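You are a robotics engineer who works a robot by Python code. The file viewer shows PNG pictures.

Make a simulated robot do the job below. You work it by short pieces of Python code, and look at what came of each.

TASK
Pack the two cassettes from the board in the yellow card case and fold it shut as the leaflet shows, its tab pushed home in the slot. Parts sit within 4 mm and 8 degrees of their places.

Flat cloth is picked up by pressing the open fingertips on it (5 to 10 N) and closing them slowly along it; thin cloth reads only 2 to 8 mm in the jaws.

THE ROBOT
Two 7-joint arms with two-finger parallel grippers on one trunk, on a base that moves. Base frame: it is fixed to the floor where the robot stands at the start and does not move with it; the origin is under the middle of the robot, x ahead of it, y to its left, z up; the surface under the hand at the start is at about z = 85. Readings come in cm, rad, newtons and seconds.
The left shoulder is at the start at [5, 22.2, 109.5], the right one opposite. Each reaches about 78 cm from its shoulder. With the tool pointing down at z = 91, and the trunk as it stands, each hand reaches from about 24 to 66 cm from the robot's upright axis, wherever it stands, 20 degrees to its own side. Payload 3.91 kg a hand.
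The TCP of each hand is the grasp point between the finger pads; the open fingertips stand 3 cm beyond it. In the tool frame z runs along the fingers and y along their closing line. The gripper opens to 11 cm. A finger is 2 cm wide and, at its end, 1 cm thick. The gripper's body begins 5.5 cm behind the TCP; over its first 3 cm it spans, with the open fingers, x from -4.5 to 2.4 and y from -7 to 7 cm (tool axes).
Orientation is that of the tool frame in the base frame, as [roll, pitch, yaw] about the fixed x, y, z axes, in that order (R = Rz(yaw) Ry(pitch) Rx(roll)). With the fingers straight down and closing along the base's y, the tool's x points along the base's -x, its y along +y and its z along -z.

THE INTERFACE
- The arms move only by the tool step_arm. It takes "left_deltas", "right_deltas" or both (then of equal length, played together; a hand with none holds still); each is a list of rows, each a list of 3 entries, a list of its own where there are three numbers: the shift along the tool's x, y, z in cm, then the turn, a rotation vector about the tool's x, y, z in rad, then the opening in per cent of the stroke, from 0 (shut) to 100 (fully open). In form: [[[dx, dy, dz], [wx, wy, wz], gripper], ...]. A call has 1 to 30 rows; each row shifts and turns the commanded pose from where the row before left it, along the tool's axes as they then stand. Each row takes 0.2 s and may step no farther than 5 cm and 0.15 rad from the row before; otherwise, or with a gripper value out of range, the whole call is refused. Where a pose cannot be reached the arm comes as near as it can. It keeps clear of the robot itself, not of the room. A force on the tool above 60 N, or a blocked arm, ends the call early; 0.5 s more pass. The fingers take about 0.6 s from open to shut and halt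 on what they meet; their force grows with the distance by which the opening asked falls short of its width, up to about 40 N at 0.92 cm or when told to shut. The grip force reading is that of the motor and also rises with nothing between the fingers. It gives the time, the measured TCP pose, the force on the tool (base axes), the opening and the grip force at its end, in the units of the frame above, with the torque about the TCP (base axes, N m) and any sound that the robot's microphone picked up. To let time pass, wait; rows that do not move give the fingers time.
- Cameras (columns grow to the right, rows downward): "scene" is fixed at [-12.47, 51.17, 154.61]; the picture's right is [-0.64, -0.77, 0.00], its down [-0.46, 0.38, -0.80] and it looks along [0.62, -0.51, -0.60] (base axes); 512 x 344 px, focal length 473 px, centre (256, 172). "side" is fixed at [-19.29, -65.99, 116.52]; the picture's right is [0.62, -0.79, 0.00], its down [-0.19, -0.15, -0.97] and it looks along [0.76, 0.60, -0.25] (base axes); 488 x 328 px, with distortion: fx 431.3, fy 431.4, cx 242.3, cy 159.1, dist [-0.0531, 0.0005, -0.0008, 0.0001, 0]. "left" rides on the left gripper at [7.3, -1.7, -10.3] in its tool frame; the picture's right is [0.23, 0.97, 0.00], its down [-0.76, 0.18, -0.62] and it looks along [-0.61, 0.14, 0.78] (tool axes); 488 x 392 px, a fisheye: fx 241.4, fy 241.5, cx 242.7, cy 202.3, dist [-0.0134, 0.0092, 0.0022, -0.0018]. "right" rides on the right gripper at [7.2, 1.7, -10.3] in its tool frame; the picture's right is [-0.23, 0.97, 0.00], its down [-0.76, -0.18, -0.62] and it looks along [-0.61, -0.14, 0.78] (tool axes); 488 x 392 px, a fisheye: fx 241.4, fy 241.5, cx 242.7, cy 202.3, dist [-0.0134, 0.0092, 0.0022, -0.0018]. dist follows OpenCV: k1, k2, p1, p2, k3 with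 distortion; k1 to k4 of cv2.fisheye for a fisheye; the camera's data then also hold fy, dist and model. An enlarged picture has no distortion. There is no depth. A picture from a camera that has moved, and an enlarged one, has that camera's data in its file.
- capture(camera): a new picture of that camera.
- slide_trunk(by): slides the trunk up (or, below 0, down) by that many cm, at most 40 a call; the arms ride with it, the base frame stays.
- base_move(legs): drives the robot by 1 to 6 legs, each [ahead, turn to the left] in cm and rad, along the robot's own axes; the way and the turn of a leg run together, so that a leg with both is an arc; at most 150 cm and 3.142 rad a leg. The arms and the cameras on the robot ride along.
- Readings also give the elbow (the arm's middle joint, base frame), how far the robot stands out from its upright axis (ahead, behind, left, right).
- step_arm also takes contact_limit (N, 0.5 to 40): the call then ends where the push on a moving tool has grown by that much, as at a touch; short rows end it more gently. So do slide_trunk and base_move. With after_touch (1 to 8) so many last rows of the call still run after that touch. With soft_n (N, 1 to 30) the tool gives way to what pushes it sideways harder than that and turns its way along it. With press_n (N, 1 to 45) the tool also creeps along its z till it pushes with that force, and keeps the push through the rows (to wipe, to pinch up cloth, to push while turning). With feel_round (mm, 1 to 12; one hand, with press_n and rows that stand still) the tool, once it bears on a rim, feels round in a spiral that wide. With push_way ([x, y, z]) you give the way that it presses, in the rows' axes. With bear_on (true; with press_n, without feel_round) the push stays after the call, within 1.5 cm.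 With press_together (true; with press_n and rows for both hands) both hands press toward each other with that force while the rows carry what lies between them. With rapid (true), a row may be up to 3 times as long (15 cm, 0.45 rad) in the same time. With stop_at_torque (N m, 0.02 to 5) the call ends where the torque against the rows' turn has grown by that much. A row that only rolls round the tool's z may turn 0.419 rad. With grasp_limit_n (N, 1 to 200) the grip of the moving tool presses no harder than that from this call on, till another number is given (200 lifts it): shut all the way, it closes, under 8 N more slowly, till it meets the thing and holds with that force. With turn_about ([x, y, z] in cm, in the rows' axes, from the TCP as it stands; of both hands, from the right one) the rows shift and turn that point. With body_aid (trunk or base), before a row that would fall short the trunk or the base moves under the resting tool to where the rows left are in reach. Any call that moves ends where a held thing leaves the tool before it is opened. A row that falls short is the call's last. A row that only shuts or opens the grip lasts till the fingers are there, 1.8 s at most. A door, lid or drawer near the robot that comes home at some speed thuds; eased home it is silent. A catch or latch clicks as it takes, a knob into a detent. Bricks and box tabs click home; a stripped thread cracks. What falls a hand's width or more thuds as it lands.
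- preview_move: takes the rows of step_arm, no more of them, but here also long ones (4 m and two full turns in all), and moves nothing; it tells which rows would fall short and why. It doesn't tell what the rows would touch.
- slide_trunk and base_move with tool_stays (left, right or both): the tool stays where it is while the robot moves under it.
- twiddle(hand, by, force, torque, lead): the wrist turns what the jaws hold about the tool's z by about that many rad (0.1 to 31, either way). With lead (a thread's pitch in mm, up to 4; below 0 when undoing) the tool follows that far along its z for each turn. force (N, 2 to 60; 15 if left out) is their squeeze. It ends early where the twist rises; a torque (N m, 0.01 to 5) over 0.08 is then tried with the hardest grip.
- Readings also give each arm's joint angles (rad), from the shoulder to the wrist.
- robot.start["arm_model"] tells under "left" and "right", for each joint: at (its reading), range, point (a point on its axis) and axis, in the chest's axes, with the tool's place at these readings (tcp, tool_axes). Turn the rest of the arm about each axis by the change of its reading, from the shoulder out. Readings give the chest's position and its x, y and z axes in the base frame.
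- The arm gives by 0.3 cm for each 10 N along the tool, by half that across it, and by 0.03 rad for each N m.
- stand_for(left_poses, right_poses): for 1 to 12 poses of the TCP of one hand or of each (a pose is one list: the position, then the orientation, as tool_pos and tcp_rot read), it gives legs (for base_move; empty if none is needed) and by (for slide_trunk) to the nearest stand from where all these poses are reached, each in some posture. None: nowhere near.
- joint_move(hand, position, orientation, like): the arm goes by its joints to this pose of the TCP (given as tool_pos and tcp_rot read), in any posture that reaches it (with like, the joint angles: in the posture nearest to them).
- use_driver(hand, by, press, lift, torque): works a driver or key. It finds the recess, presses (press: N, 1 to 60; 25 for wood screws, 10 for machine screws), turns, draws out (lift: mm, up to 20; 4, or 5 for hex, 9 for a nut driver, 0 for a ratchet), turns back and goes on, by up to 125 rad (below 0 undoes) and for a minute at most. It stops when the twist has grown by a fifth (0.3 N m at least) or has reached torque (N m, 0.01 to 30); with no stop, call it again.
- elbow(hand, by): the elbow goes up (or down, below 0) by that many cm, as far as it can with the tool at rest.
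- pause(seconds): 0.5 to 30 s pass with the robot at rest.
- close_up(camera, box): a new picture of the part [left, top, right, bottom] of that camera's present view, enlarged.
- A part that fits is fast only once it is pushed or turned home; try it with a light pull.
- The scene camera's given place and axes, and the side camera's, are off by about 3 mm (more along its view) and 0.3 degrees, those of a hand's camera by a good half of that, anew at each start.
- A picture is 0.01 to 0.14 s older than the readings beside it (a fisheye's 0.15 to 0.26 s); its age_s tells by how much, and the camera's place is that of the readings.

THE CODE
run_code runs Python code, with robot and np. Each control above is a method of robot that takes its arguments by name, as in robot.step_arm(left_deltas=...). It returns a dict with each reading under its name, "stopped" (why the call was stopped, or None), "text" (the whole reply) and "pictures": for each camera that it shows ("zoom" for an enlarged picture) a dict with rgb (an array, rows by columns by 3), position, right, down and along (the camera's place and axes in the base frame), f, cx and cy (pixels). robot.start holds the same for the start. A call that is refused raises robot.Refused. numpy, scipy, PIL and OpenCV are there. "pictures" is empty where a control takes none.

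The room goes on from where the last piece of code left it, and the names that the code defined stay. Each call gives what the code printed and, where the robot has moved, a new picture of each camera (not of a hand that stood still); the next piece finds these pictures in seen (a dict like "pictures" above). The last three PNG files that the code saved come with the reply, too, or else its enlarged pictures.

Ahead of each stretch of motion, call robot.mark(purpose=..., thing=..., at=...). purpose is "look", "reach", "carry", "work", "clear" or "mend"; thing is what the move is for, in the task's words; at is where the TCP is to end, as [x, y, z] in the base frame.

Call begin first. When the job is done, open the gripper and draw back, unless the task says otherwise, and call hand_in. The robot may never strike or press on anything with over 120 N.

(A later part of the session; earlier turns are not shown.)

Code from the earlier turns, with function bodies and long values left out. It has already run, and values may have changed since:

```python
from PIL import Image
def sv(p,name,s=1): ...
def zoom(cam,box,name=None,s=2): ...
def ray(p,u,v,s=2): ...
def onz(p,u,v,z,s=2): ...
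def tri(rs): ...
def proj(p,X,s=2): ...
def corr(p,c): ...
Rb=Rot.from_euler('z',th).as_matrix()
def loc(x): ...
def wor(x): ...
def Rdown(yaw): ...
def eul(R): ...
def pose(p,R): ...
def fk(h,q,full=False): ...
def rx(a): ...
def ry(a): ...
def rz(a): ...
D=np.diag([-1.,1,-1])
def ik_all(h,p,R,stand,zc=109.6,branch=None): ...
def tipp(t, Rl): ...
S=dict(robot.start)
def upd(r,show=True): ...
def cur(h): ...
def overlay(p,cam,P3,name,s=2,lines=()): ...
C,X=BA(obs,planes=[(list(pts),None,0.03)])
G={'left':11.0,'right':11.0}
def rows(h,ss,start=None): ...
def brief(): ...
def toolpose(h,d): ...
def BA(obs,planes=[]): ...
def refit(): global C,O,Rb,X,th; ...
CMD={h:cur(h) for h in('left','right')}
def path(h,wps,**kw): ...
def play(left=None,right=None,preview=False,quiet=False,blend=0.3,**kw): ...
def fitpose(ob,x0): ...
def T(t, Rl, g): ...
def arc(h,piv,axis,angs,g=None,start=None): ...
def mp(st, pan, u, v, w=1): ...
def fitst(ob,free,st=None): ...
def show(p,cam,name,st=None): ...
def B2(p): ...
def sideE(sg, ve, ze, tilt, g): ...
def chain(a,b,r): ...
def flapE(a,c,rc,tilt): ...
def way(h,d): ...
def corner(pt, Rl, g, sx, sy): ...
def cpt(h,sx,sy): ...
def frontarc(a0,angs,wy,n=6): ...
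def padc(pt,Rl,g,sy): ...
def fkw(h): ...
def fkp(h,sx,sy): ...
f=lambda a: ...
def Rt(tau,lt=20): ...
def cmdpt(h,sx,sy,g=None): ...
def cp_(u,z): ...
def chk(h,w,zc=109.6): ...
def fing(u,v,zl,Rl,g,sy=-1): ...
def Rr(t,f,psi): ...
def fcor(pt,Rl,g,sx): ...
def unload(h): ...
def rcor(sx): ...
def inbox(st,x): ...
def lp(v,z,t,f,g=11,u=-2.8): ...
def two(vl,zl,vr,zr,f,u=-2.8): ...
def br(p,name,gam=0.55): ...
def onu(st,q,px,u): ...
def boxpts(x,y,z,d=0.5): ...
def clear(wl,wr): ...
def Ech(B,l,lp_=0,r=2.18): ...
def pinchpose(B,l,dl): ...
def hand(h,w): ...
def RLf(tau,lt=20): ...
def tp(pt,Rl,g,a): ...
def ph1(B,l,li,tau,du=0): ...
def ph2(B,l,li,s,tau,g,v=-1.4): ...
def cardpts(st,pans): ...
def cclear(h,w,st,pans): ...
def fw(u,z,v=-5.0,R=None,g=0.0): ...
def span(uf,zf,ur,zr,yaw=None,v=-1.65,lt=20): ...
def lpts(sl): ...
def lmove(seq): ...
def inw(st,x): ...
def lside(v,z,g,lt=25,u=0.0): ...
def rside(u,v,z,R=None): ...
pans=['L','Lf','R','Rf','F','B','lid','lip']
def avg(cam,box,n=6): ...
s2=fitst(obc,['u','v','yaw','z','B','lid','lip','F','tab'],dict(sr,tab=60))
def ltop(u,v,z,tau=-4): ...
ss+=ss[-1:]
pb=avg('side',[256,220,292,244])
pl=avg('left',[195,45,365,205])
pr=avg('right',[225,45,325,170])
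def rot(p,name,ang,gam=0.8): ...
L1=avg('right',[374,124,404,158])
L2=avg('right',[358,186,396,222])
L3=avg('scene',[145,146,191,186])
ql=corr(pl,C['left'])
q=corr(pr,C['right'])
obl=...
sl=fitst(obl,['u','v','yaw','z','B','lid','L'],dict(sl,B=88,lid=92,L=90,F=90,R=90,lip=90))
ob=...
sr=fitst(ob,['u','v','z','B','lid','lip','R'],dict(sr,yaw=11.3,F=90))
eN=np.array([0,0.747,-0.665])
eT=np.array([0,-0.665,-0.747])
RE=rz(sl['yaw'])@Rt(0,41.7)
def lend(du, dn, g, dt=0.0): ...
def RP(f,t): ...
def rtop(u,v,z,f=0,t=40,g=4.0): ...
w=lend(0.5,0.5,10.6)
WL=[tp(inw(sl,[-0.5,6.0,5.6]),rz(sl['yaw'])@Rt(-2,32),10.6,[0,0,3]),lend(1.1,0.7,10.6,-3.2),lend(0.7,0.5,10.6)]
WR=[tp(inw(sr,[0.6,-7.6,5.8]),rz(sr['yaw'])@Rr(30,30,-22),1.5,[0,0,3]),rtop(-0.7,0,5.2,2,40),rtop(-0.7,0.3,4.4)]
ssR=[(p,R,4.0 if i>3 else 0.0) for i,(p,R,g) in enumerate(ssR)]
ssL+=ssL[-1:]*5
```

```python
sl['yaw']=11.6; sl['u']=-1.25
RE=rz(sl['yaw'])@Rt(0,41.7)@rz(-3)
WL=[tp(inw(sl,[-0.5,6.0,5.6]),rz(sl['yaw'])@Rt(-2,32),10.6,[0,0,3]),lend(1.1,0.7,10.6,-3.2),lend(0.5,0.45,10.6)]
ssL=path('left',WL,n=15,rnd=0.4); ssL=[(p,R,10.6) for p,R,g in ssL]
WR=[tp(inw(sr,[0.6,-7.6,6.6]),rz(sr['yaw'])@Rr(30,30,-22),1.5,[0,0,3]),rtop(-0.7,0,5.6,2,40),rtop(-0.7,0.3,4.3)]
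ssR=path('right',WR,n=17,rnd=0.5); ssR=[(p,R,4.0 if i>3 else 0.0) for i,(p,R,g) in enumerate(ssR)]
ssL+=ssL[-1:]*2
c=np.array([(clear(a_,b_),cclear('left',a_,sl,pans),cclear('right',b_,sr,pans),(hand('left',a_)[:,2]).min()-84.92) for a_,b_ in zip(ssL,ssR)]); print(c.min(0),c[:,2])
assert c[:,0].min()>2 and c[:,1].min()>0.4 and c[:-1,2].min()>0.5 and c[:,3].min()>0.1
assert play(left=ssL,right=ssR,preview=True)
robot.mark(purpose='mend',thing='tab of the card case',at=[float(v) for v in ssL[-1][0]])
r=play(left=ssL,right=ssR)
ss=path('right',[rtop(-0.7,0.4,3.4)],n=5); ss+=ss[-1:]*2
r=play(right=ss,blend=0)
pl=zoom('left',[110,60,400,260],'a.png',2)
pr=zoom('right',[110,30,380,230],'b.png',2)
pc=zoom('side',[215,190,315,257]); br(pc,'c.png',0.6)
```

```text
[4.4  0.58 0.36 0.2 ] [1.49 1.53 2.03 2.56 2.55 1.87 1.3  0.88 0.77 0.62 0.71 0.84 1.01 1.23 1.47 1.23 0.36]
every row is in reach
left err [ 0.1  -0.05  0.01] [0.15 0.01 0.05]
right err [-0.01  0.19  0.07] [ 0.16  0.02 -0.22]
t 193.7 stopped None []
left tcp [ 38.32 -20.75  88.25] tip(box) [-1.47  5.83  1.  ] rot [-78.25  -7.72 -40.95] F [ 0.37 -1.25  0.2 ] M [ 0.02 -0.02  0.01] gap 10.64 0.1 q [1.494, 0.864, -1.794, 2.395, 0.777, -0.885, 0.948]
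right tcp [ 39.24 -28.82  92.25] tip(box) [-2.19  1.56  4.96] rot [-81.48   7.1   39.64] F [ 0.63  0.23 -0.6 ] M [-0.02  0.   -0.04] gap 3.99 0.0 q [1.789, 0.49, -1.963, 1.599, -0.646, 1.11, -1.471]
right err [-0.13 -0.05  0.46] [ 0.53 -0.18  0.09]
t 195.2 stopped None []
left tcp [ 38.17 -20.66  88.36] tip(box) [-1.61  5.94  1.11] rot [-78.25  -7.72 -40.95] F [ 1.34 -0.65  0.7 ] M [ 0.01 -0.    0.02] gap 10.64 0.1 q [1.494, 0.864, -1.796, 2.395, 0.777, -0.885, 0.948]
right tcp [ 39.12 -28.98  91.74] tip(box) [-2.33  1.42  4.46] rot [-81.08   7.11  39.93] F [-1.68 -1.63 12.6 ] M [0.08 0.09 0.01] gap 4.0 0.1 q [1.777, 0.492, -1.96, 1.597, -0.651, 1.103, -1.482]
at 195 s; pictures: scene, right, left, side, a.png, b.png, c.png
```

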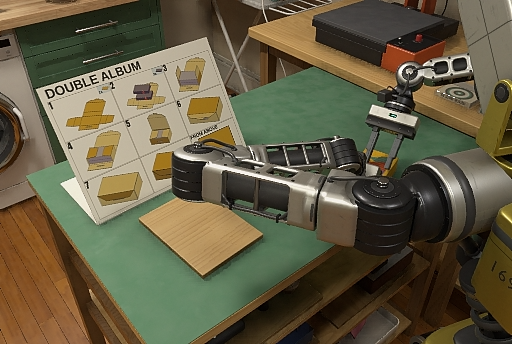

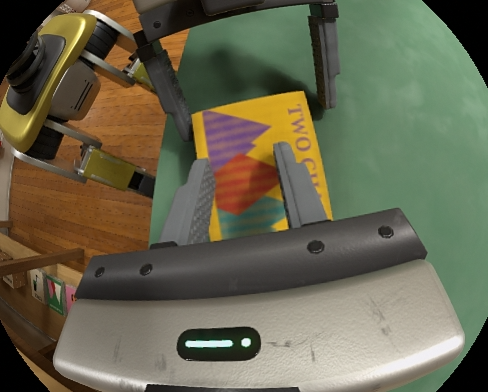

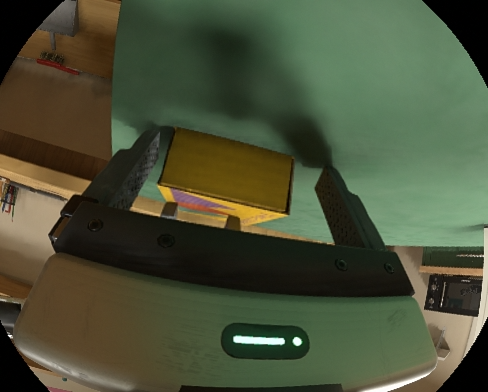

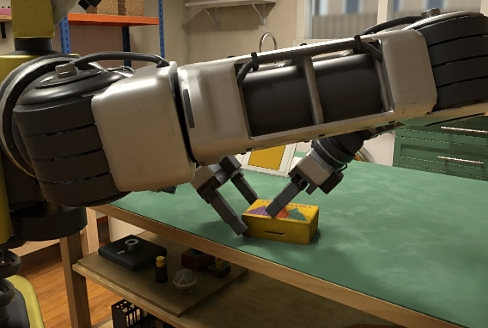

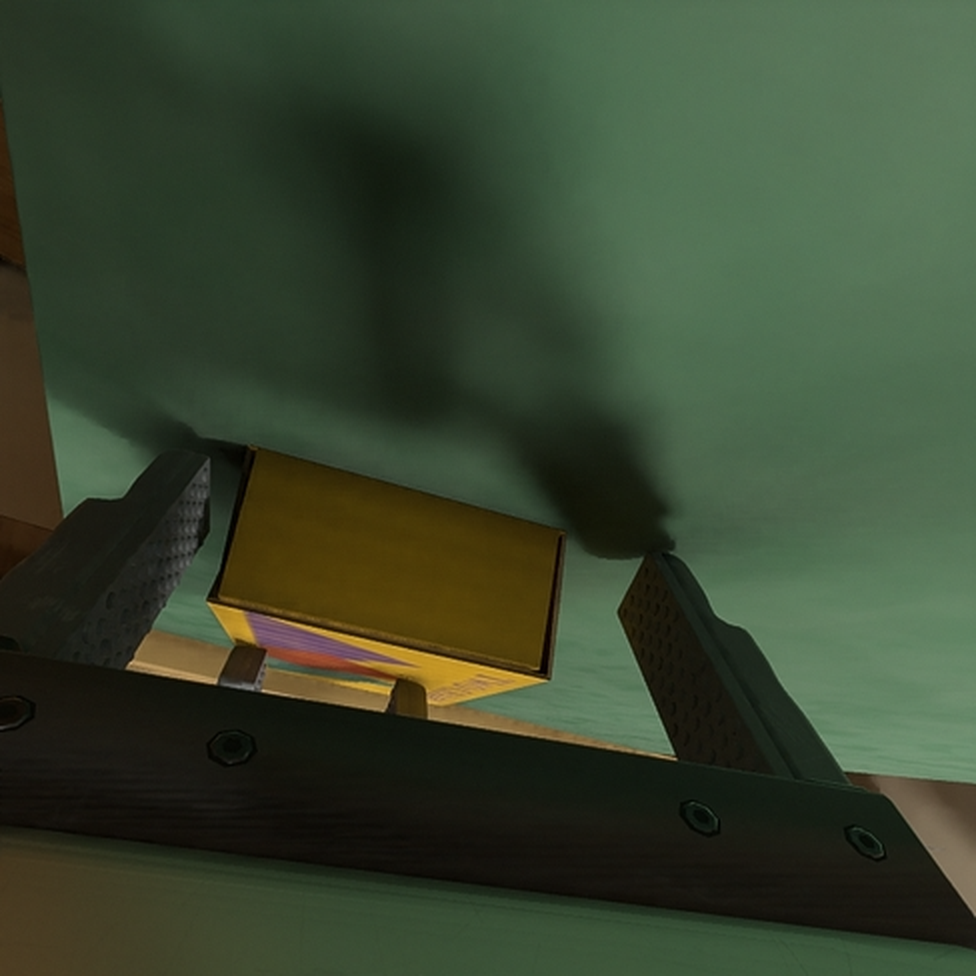

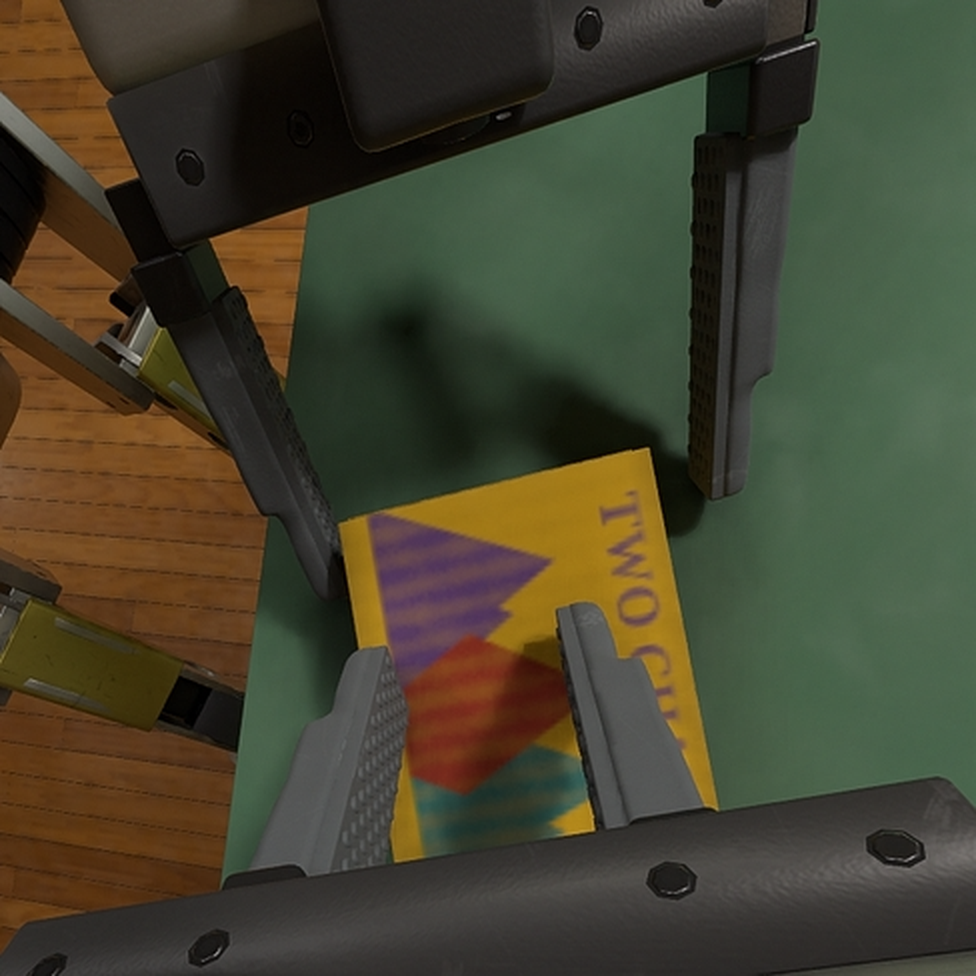

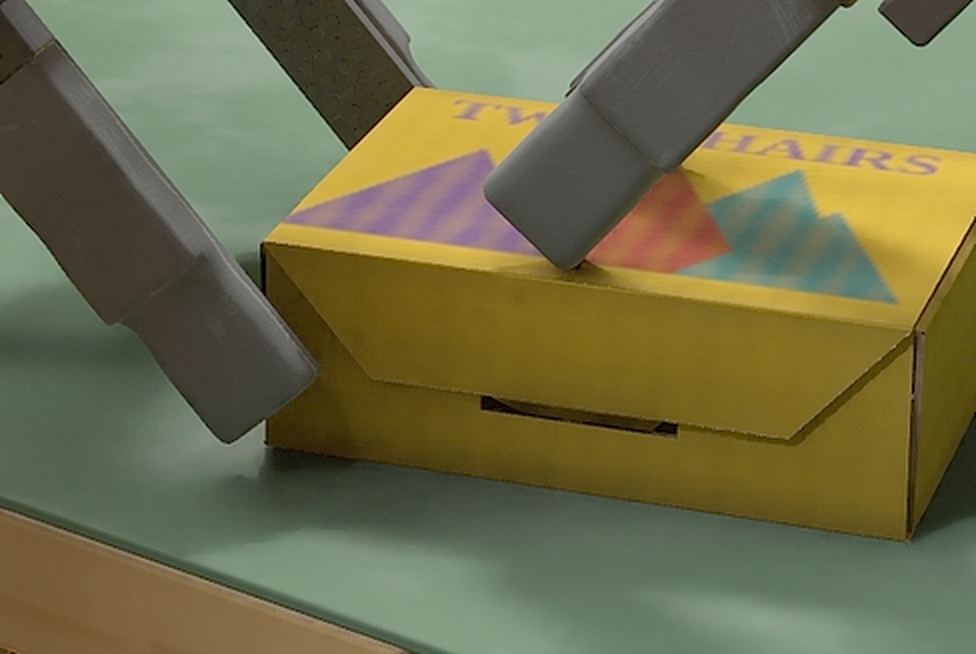

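```python
ql=corr(pl,C['left'])
obl=[(ql,('F',-3.9,5.69,0),(250,448)),(ql,('B',3.9,5.69,0),(563,533)),(ql,('L',-3.8,9.4,-1),(219,592)),(ql,('L',3.8,9.4,-1),(540,667)),(ql,('lid',7.9,5.69,-1),(551,680)),(ql,('lid',16.02,5.69,-1),(208,603))]
sl=fitst(obl,['u','v','z','B','lid'],sl)
def lcor():
    p,R=cur('left'); x=inbox(sl,p+R@[-1,-S['left_finger_gap']/2,3])-[-3.975,3.73,1.68+sl['z']]; return np.array([-x[0],x@eN,x@eT+0.45])
c=lcor(); print(c)
def lrel(du,dn,g=None): return CMD['left'][0]+Rb@rz(sl['yaw'])@(np.array([-du,0,0])+eN*dn),CMD['left'][1],G['left'] if g is None else g
w=lrel(-c[0]-0.12,-0.1)
ssL=path('left',[w],n=4)+[w]*3
w=(CMD['right'][0]+Rb@[-0.04,-0.04,-0.42],CMD['right'][1],4.0); ssR=path('right',[w],n=2)+[w]*5
r=play(left=ssL,right=ssR,blend=0); print(lcor(),S['left_mean force'],S['right_mean force'])
pc=zoom('side',[215,190,315,257]); br(pc,'c.png',0.6)
pr=zoom('right',[160,90,230,160]); br(pr,'b.png',0.6)
```

```text
{'u': -1.24, 'v': 0.68, 'z': -0.06, 'B': 86.14, 'lid': 95.05} res [ 4. -3. -1. -4. -1.  1. -0. -1. -2.  6.  1.  0.]
[ 0.59  0.17 -0.15]
left err [-0.12  0.1   0.13] [ 0.12 -0.03  0.07]
right err [-0.06 -0.03  0.85] [ 0.93 -0.1  -0.12]
t 196.7 stopped None []
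left tcp [ 38.82 -20.49  88.44] tip(box) [-0.94  6.04  1.19] rot [-78.25  -7.78 -40.94] F [-2.97  0.42 -0.4 ] M [ 0.02 -0.   -0.05] gap 10.67 1.0 q [1.504, 0.88, -1.796, 2.379, 0.805, -0.864, 0.915]
right tcp [ 39.15 -28.99  91.71] tip(box) [-2.3   1.43  4.44] rot [-81.26   7.01  40.35] F [-3.96 -0.38 20.5 ] M [ 0.24  0.18 -0.01] gap 4.0 0.1 q [1.77, 0.492, -1.957, 1.59, -0.648, 1.107, -1.487]
[-0.07  0.09 -0.19] [-1.95, -1.21, -0.84] [-3.37, -0.98, 20.08]
at 197 s; pictures: scene, left, side, c.png, b.png
```

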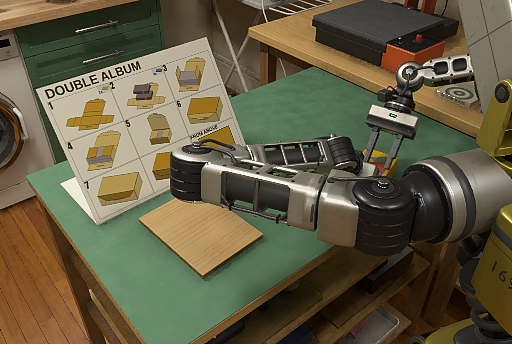

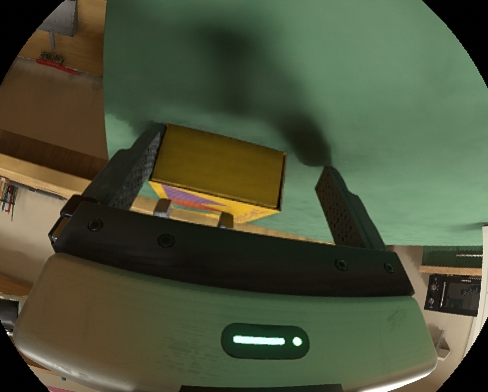

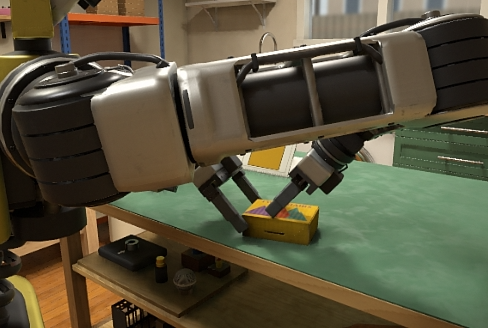

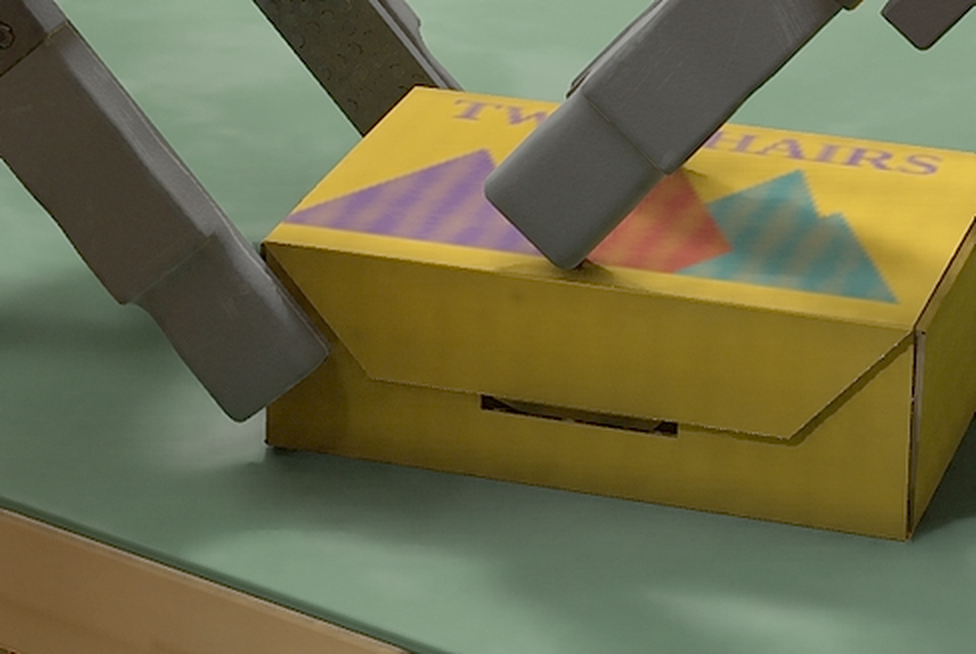

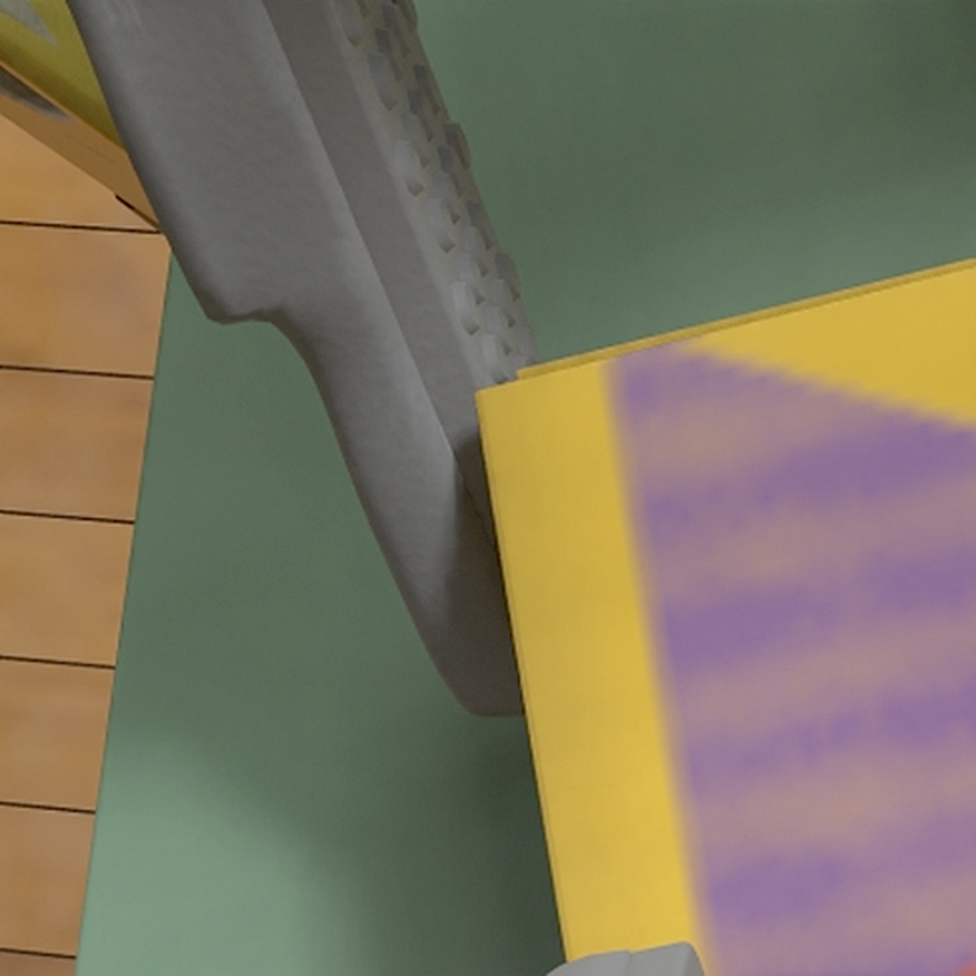

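```python
w=lrel(0,-0.5); ssL=path('left',[w],n=3)+[w]*3
r=play(left=ssL,blend=0); F=np.array(S['left_mean force'])@Rb@rz(sl['yaw']); print(lcor(),F[0],F@eN,F@eT)
pc=zoom('side',[215,190,315,257]); br(pc,'c.png',0.6)
```

```text
left err [-0.06  0.13 -0.09] [ 0.49 -0.35 -0.3 ]
t 198.0 stopped None []
left tcp [ 38.99 -20.81  88.56] tip(box) [-0.8   5.71  1.31] rot [-78.76  -7.8  -40.68] F [-2.87  4.13 -3.9 ] M [ 0.09 -0.13 -0.27] gap 10.66 1.2 q [1.513, 0.867, -1.794, 2.372, 0.82, -0.867, 0.902]
right tcp [ 39.22 -29.08  91.83] tip(box) [-2.24  1.32  4.56] rot [-81.25   6.99  40.24] F [-2.01  0.02 20.3 ] M [0.2 0.2 0. ] gap 4.0 0.1 q [1.77, 0.492, -1.957, 1.588, -0.648, 1.108, -1.489]
[-0.13 -0.19 -0.03] -2.4144485627334302 5.544991000944574 -0.8255697933442327
at 198 s; pictures: scene, side, c.png
```

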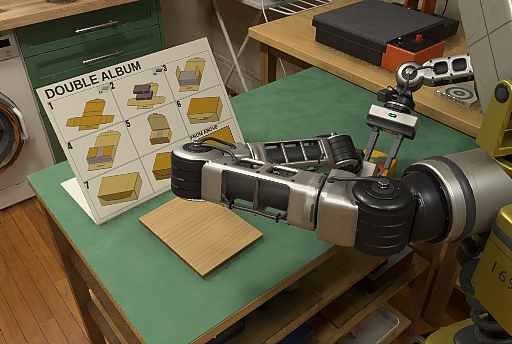

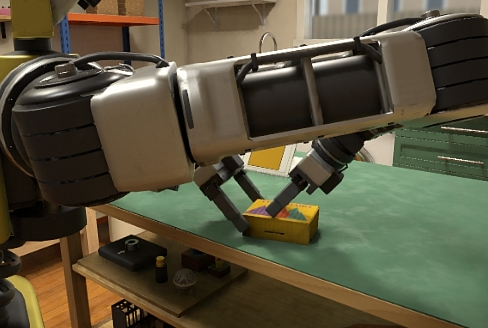

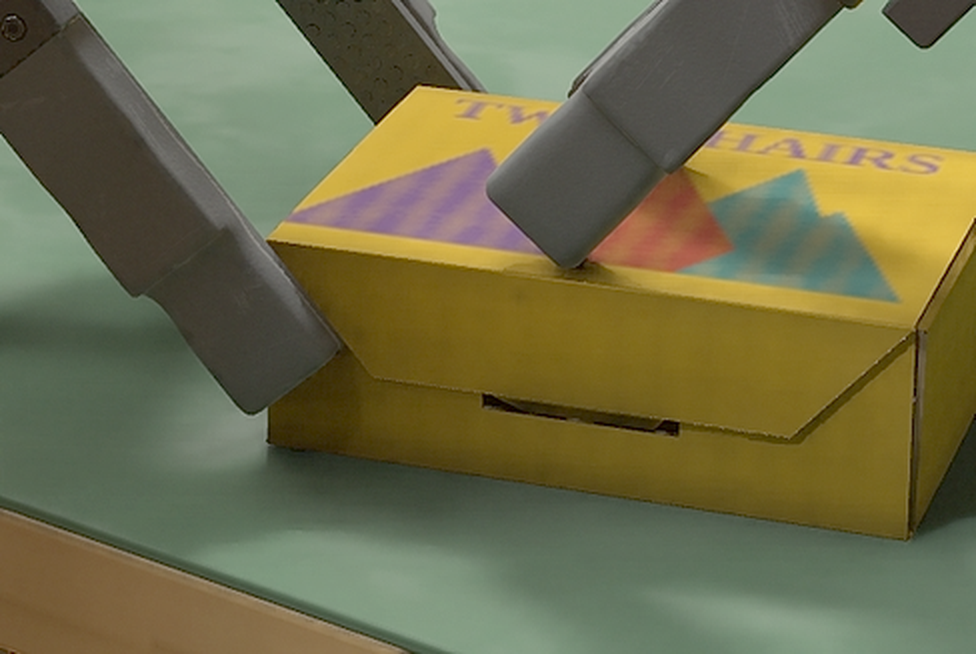

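```python
piv=cmdpt('left',-1,-1); ax=rz(sl['yaw'])@[-1,0,0]
ssL=[arc('left',piv,ax,[a],start=lrel(du,dn))[0] for du,dn,a in((0.05,-0.1,1.5),(0.12,-0.2,2.5),(0.25,-0.22,2.5),(0.38,-0.24,2.5),(0.5,-0.25,2.5))]; ssL+=ssL[-1:]*3
r=play(left=ssL,blend=0); F=np.array(S['left_mean force'])@Rb@rz(sl['yaw']); print(lcor(),F[0],F@eN,F@eT)
pc=zoom('side',[215,190,315,257]); br(pc,'c.png',0.6)
pb=avg('side',[256,220,292,244]); br(pb,'b.png',0.35)
```

```text
left err [ 0.25  0.46 -0.18] [ 0.76 -0.32  0.11]
t 199.7 stopped None []
left tcp [ 38.82 -20.72  88.51] tip(box) [-0.93  5.74  1.33] rot [-78.81  -8.43 -42.86] F [ 2.55  7.77 -3.8 ] M [ 0.26 -0.22 -0.24] gap 10.55 0.1 q [1.477, 0.878, -1.784, 2.389, 0.74, -0.864, 0.944]
right tcp [ 39.32 -28.94  91.88] tip(box) [-2.14  1.44  4.6 ] rot [-80.87   7.26  40.02] F [-3.02 -2.79 20.2 ] M [0.16 0.16 0.23] gap 4.0 0.0 q [1.77, 0.49, -1.957, 1.587, -0.648, 1.114, -1.492]
[-0.07 -0.19 -0.1 ] 4.023405396959387 7.724815556870532 -1.7350786952060293
at 200 s; pictures: scene, side, c.png, b.png
```

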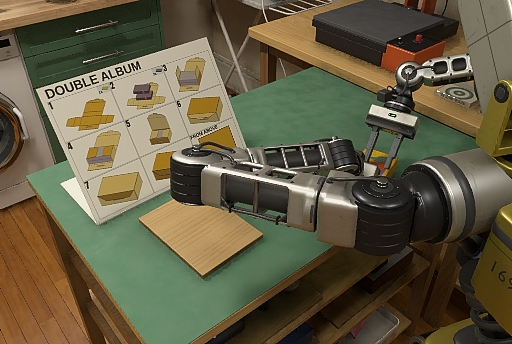

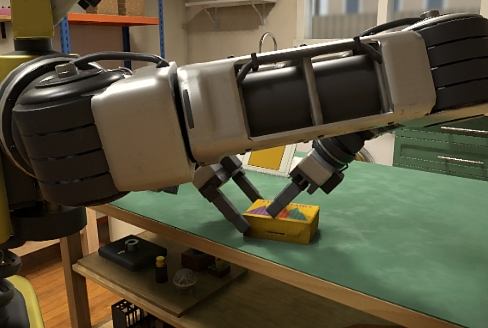

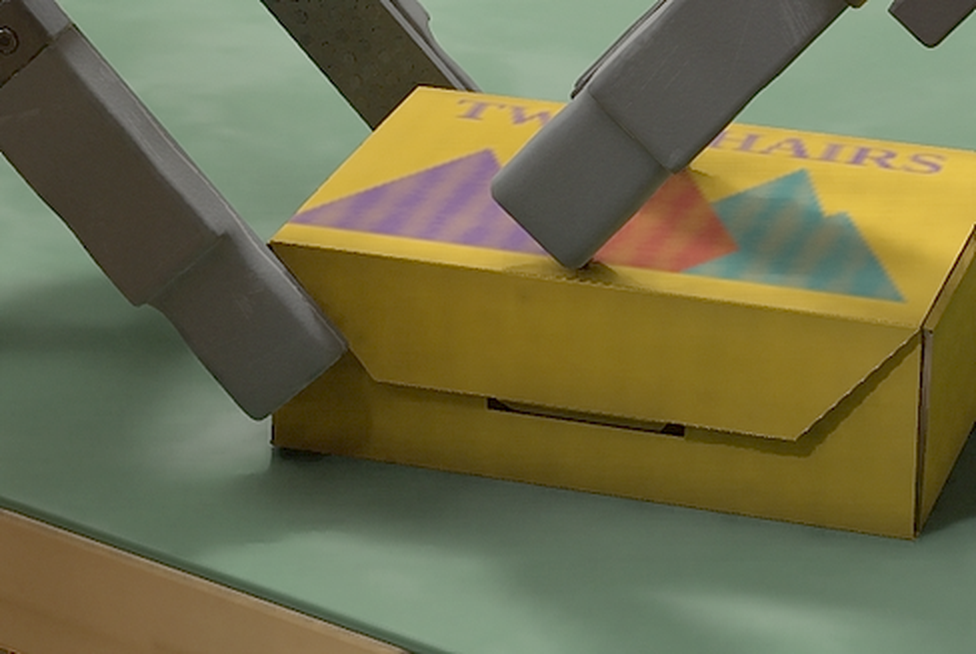

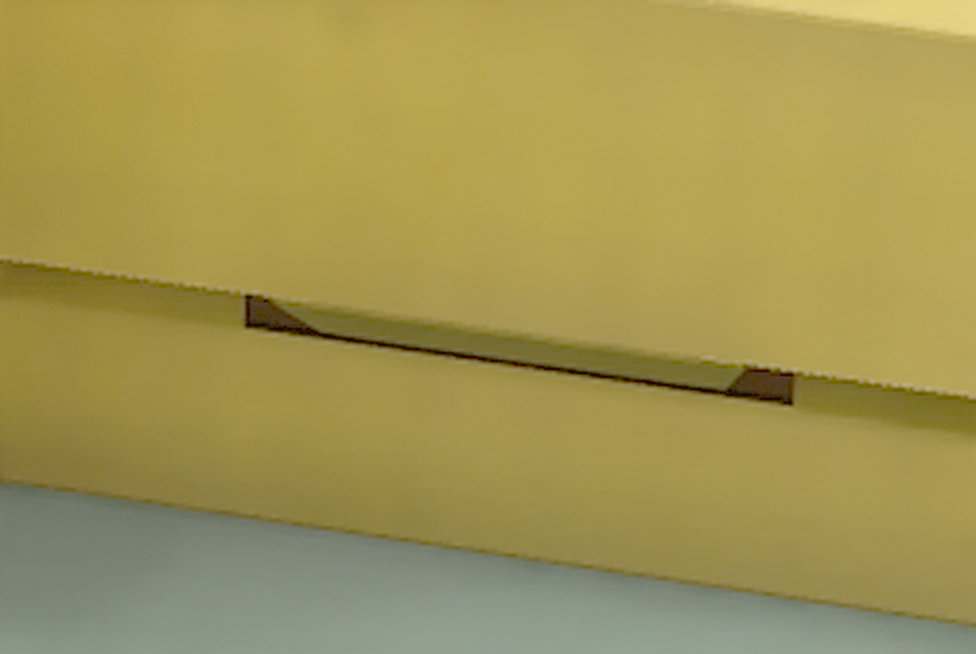

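```python
ssL=[lrel(du,dn) for du,dn in((0.1,-0.02),(0.22,-0.04),(0.34,-0.06),(0.46,-0.09),(0.58,-0.12),(0.68,-0.15))]; ssL+=ssL[-1:]*3
r=play(left=ssL,blend=0,contact_limit=5); F=np.array(S['left_mean force'])@Rb@rz(sl['yaw']); print(lcor(),F[0],F@eN,F@eT)
pc=zoom('side',[215,190,315,257]); br(pc,'c.png',0.6)
pb=avg('side',[256,220,292,244]); br(pb,'b.png',0.35)
pr=zoom('right',[110,30,380,230],'a.png',2)
```

```text
left err [ 0.06  0.06 -0.03] [-0.17  0.02  0.27]
t 201.7 stopped None []
left tcp [ 38.06 -21.45  88.76] tip(box) [-1.78  5.06  1.61] rot [-78.39  -8.23 -43.7 ] F [-0.32 -0.17 -0.3 ] M [ 0.02  0.05 -0.01] gap 10.64 0.1 q [1.463, 0.857, -1.77, 2.402, 0.716, -0.88, 0.983]
right tcp [ 39.33 -28.94  91.88] tip(box) [-2.13  1.44  4.6 ] rot [-80.87   7.26  40.02] F [-1.51 -1.85 20.1 ] M [0.17 0.14 0.17] gap 4.0 0.1 q [1.77, 0.49, -1.957, 1.585, -0.648, 1.112, -1.492]
[ 0.92 -0.8  -0.03] -0.19775756072024528 -0.12712251276511463 0.04621789958340191
at 202 s; pictures: scene, left, side, c.png, b.png, a.png
```

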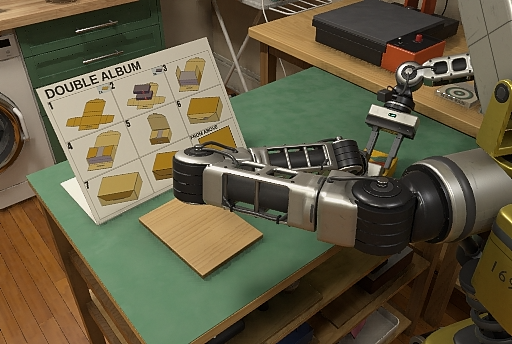

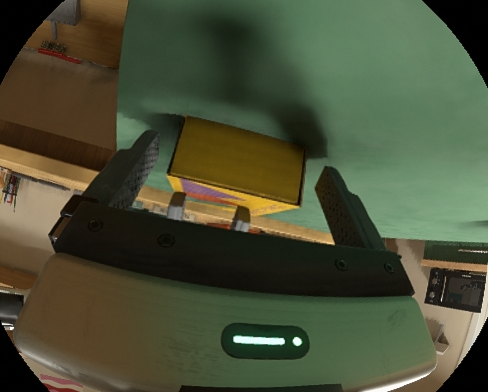

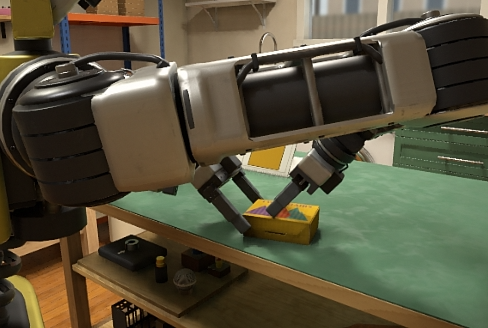

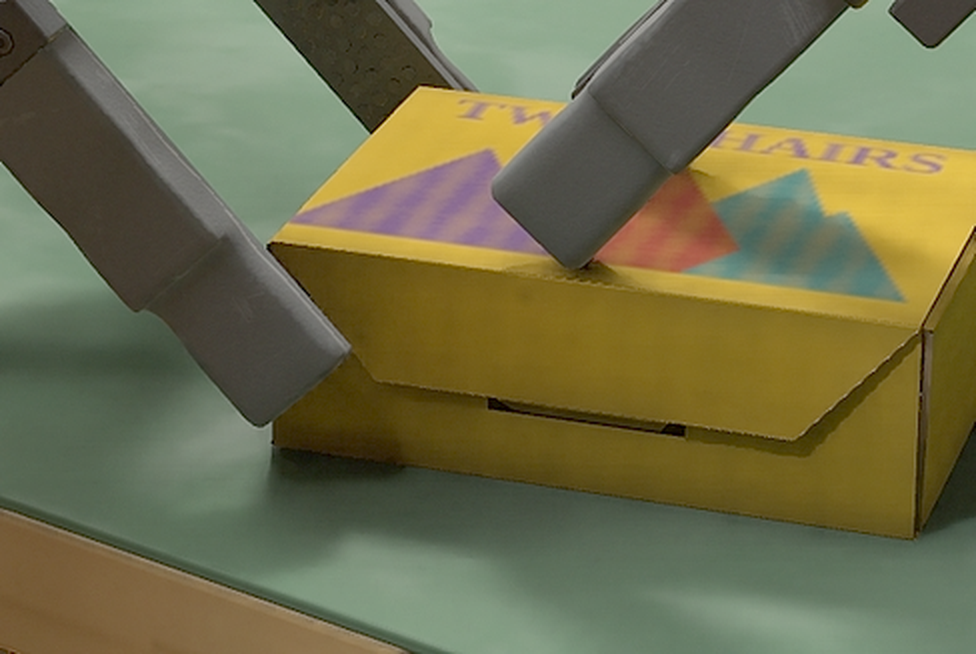

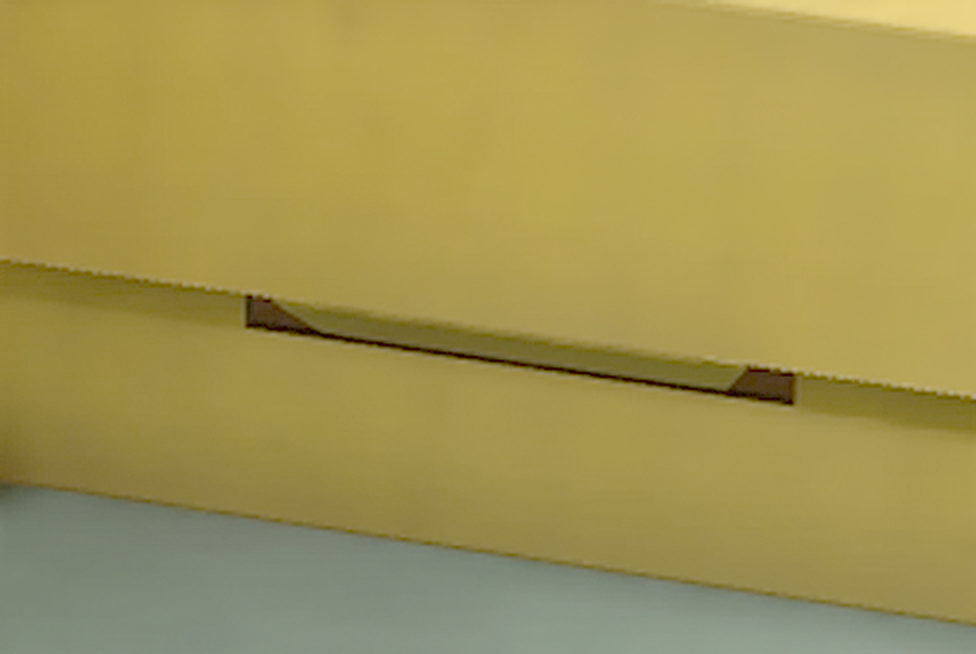

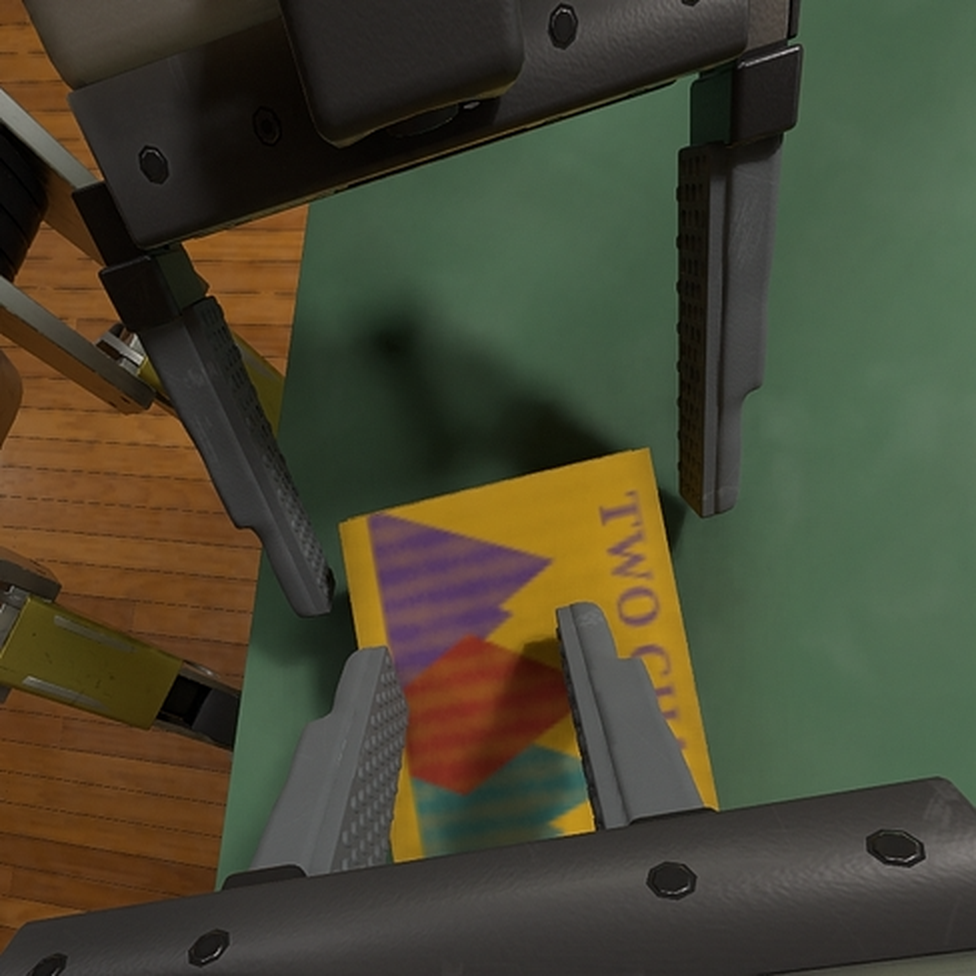

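```python
q=corr(pr,C['right'])
pl=zoom('left',[110,60,400,260],'a.png',2)
ob=[(q,('lid',16.02,5.69,-1),(340,524)),(q,('lid',7.9,5.69,-1),(650,448))]
print(loc(onz(q,340,524,85+3.92)),loc(onz(q,650,448,85+4.05)),loc(onz(q,718,810,85+4.05)),loc(onz(q,393,860,85+3.92)))
qc=corr(pc,C['side'])
obc=[(qc,('F',-3.9,5.69,-1),(275,446)),(qc,('F',-3.9,-5.69,-1),(913,538)),(qc,('lip',16.02,5.69,-1),(270,242)),(qc,('lid',7.9,5.69,-1),(420,86)),(qc,('lip',16.02,-5.69,-1),(920,328)),(qc,('lip',18.2,3.73,-1),(375,381)),(qc,('lip',18.2,-3.73,-1),(794,439))]
s2=fitst(obc,['u','v','yaw','z','lid','lip'],dict(s2,B=87,F=90))
```

```text
[-6.21  5.1   3.92] [1.86 6.71 4.05] [ 3.65 -2.22  4.05] [-4.4  -3.85  3.92]
{'u': -0.97, 'v': 0.53, 'yaw': 11.61, 'z': -0.24, 'lid': 93.89, 'lip': 81.24} res [ 1.  0. -0.  2.  2.  2. -1. -3. -2. -1. -2. -1.  1.  0.]
at 202 s; pictures: a.png
```

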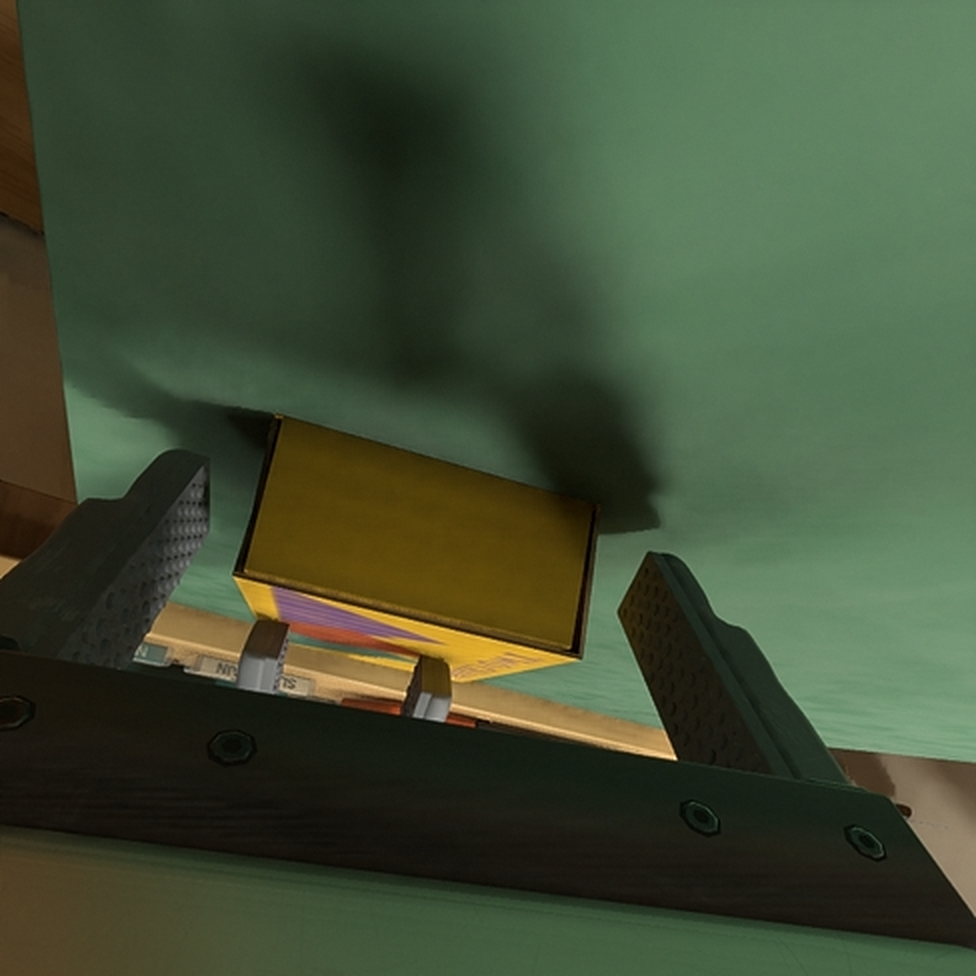

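```python
ql=corr(pl,C['left'])
obl=[(ql,('F',-3.9,5.69,0),(276,416)),(ql,('B',3.9,5.69,0),(597,505)),(ql,('L',-3.8,9.4,-1),(245,566)),(ql,('L',3.8,9.4,-1),(572,644)),(ql,('lid',7.9,5.69,-1),(583,658)),(ql,('lid',16.02,5.69,-1),(234,576))]
sl=fitst(obl,['u','v','z','B','lid'],sl); print(lcor())
sr.update(u=-1.1,v=0.31,yaw=11.3,z=0.0)
M_=np.array([1,-1,1])
def rend(dn,dt,g,u=0.0): return tp(inw(sr,(np.array([u,3.73,1.68])+eN*dn+eT*dt)*M_),RP(0,41.7),g,[1,0,3])
unload('right')
WR=[rtop(-0.7,0.3,4.7),rtop(0,-3.0,4.7,0,41,10),rend(0.4,-2.2,10),rend(0.35,-0.35,10)]
ssR=path('right',WR[:1],n=2)+path('right',WR[1:],start=WR[0],n=8,rnd=0.3); ssR=[(p,R,4.0 if i<2 else 10.0) for i,(p,R,g) in enumerate(ssR)]; ssR+=ssR[-1:]
RE=rz(sl['yaw'])@Rt(0,44)@rz(-3)
ssL=path('left',[lend(0.7,0.1,10.6,0.35),lend(0.35,0.1,10.6,0.4)],n=len(ssR))
c=np.array([(clear(a_,b_),cclear('left',a_,sl,pans),cclear('right',b_,sr,pans),(hand('right',b_)[:,2]).min()-84.92,(hand('left',a_)[:,2]).min()-84.92) for a_,b_ in zip(ssL,ssR)]); print(c.round(2))
assert c[1:,2].min()>0.5 and c[:,3:].min()>0.1 and play(left=ssL,right=ssR,preview=True)
robot.mark(purpose='mend',thing='card case',at=[float(v) for v in ssR[-1][0]])
r=play(left=ssL,right=ssR)
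ss=[rend(0.35,-0.35,g) for g in(9.0,8.4,8.0,7.65,7.3,7.3,7.3)]
r=play(right=ss,blend=0)
pc=zoom('side',[215,190,325,262]); br(pc,'c.png',0.6)
pb=avg('side',[256,220,292,244]); br(pb,'b.png',0.35)
pl=zoom('left',[110,60,400,260],'a.png',2)
```

```text
{'u': -1.24, 'v': 0.5, 'z': 0.08, 'B': 86.15, 'lid': 95.1} res [ 3. -4. -1. -2. -1. -0. -0. -0. -3.  7.  1.  0.]
[ 0.89 -0.57 -0.04]
[[3.5  0.96 0.18 4.14 0.74]
 [4.2  0.93 0.75 4.78 0.62]
 [4.6  0.89 0.79 4.78 0.51]
 [5.8  0.85 0.96 4.77 0.4 ]
 [6.8  0.82 0.91 4.39 0.29]
 [7.7  0.77 0.88 3.53 0.17]
 [8.7  0.75 0.88 2.59 0.06]
 [9.1  0.65 0.9  1.58 0.03]
 [8.6  0.53 0.92 0.8  0.02]
 [8.2  0.45 0.92 0.46 0.01]
 [8.2  0.42 0.92 0.46 0.  ]]
Traceback (most recent call last):
  File "code140", line 13, in <module>
    assert c[1:,2].min()>0.5 and c[:,3:].min()>0.1 and play(left=ssL,right=ssR,preview=True)
           ^^^^^^^^^^^^^^^^^^^^^^^^^^^^^^^^^^^^^^^^^^^^^^^^^^^^^^^^^^^^^^^^^^^^^^^^^^^^^^^^^
AssertionError
at 202 s; pictures: none, as the robot has not moved
```

```python
RE=rz(sl['yaw']+2.5)@Rt(0,44)
ssL=path('left',[lend(0.7,0.1,10.6,0.35),lend(0.35,0.1,10.6,0.4)],n=len(ssR))
c=np.array([(clear(a_,b_),cclear('left',a_,sl,pans),cclear('right',b_,sr,pans),(hand('right',b_)[:,2]).min()-84.92,(hand('left',a_)[:,2]).min()-84.92) for a_,b_ in zip(ssL,ssR)]); print(c.min(0))
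assert c[1:,2].min()>0.5 and c[:,3:].min()>0.2 and play(left=ssL,right=ssR,preview=True)
robot.mark(purpose='mend',thing='card case',at=[float(v) for v in ssR[-1][0]])
r=play(left=ssL,right=ssR)
ss=[rend(0.35,-0.35,g) for g in(9.0,8.4,8.0,7.65,7.3,7.3,7.3)]
r=play(right=ss,blend=0); print(lcor())
pc=zoom('side',[215,190,325,262]); br(pc,'c.png',0.6)
pb=avg('side',[256,220,292,244]); br(pb,'b.png',0.35)
pl=zoom('left',[110,60,400,260],'a.png',2)
```

```text
[3.5  0.44 0.18 0.46 0.42]
every row is in reach
left err [-0.02  0.05 -0.06] [-0.14 -0.12  0.33]
right err [-0.18 -0.47 -0.54] [-0.37  0.27 -0.22]
t 204.2 stopped None []
left tcp [ 38.42 -21.07  88.14] tip(box) [-1.28  5.43  0.99] rot [-79.59 -10.04 -43.25] F [ 0.19 -0.12 -0.1 ] M [-0.02 -0.01  0.  ] gap 10.64 0.1 q [1.445, 0.86, -1.78, 2.403, 0.661, -0.904, 0.984]
right tcp [ 41.85 -35.23  87.74] tip(box) [-0.31 -5.05  0.49] rot [-81.89   7.58  40.85] F [-1.22 -1.98  4.6 ] M [-0.   -0.13 -0.11] gap 9.99 0.0 q [1.663, 0.504, -1.972, 1.351, -0.639, 1.239, -1.688]
right err [0.07 0.2  0.06] [-0.29  0.2   0.33]
t 205.9 stopped None []
left tcp [ 38.42 -21.06  88.12] tip(box) [-1.28  5.44  0.97] rot [-79.59 -10.04 -43.25] F [ 0.12  0.19 -1.1 ] M [ 0.03 -0.   -0.04] gap 10.64 0.1 q [1.445, 0.86, -1.78, 2.403, 0.661, -0.906, 0.984]
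right tcp [ 42.03 -34.53  88.34] tip(box) [-0.07 -4.38  1.09] rot [-81.41   7.89  40.86] F [ 0.26 -0.43  0.  ] M [-0.01 -0.05  0.04] gap 7.97 26.3 q [1.669, 0.494, -1.967, 1.356, -0.639, 1.239, -1.677]
[0.35 0.17 0.44]
at 206 s; pictures: scene, right, left, side, c.png, b.png, a.png
```

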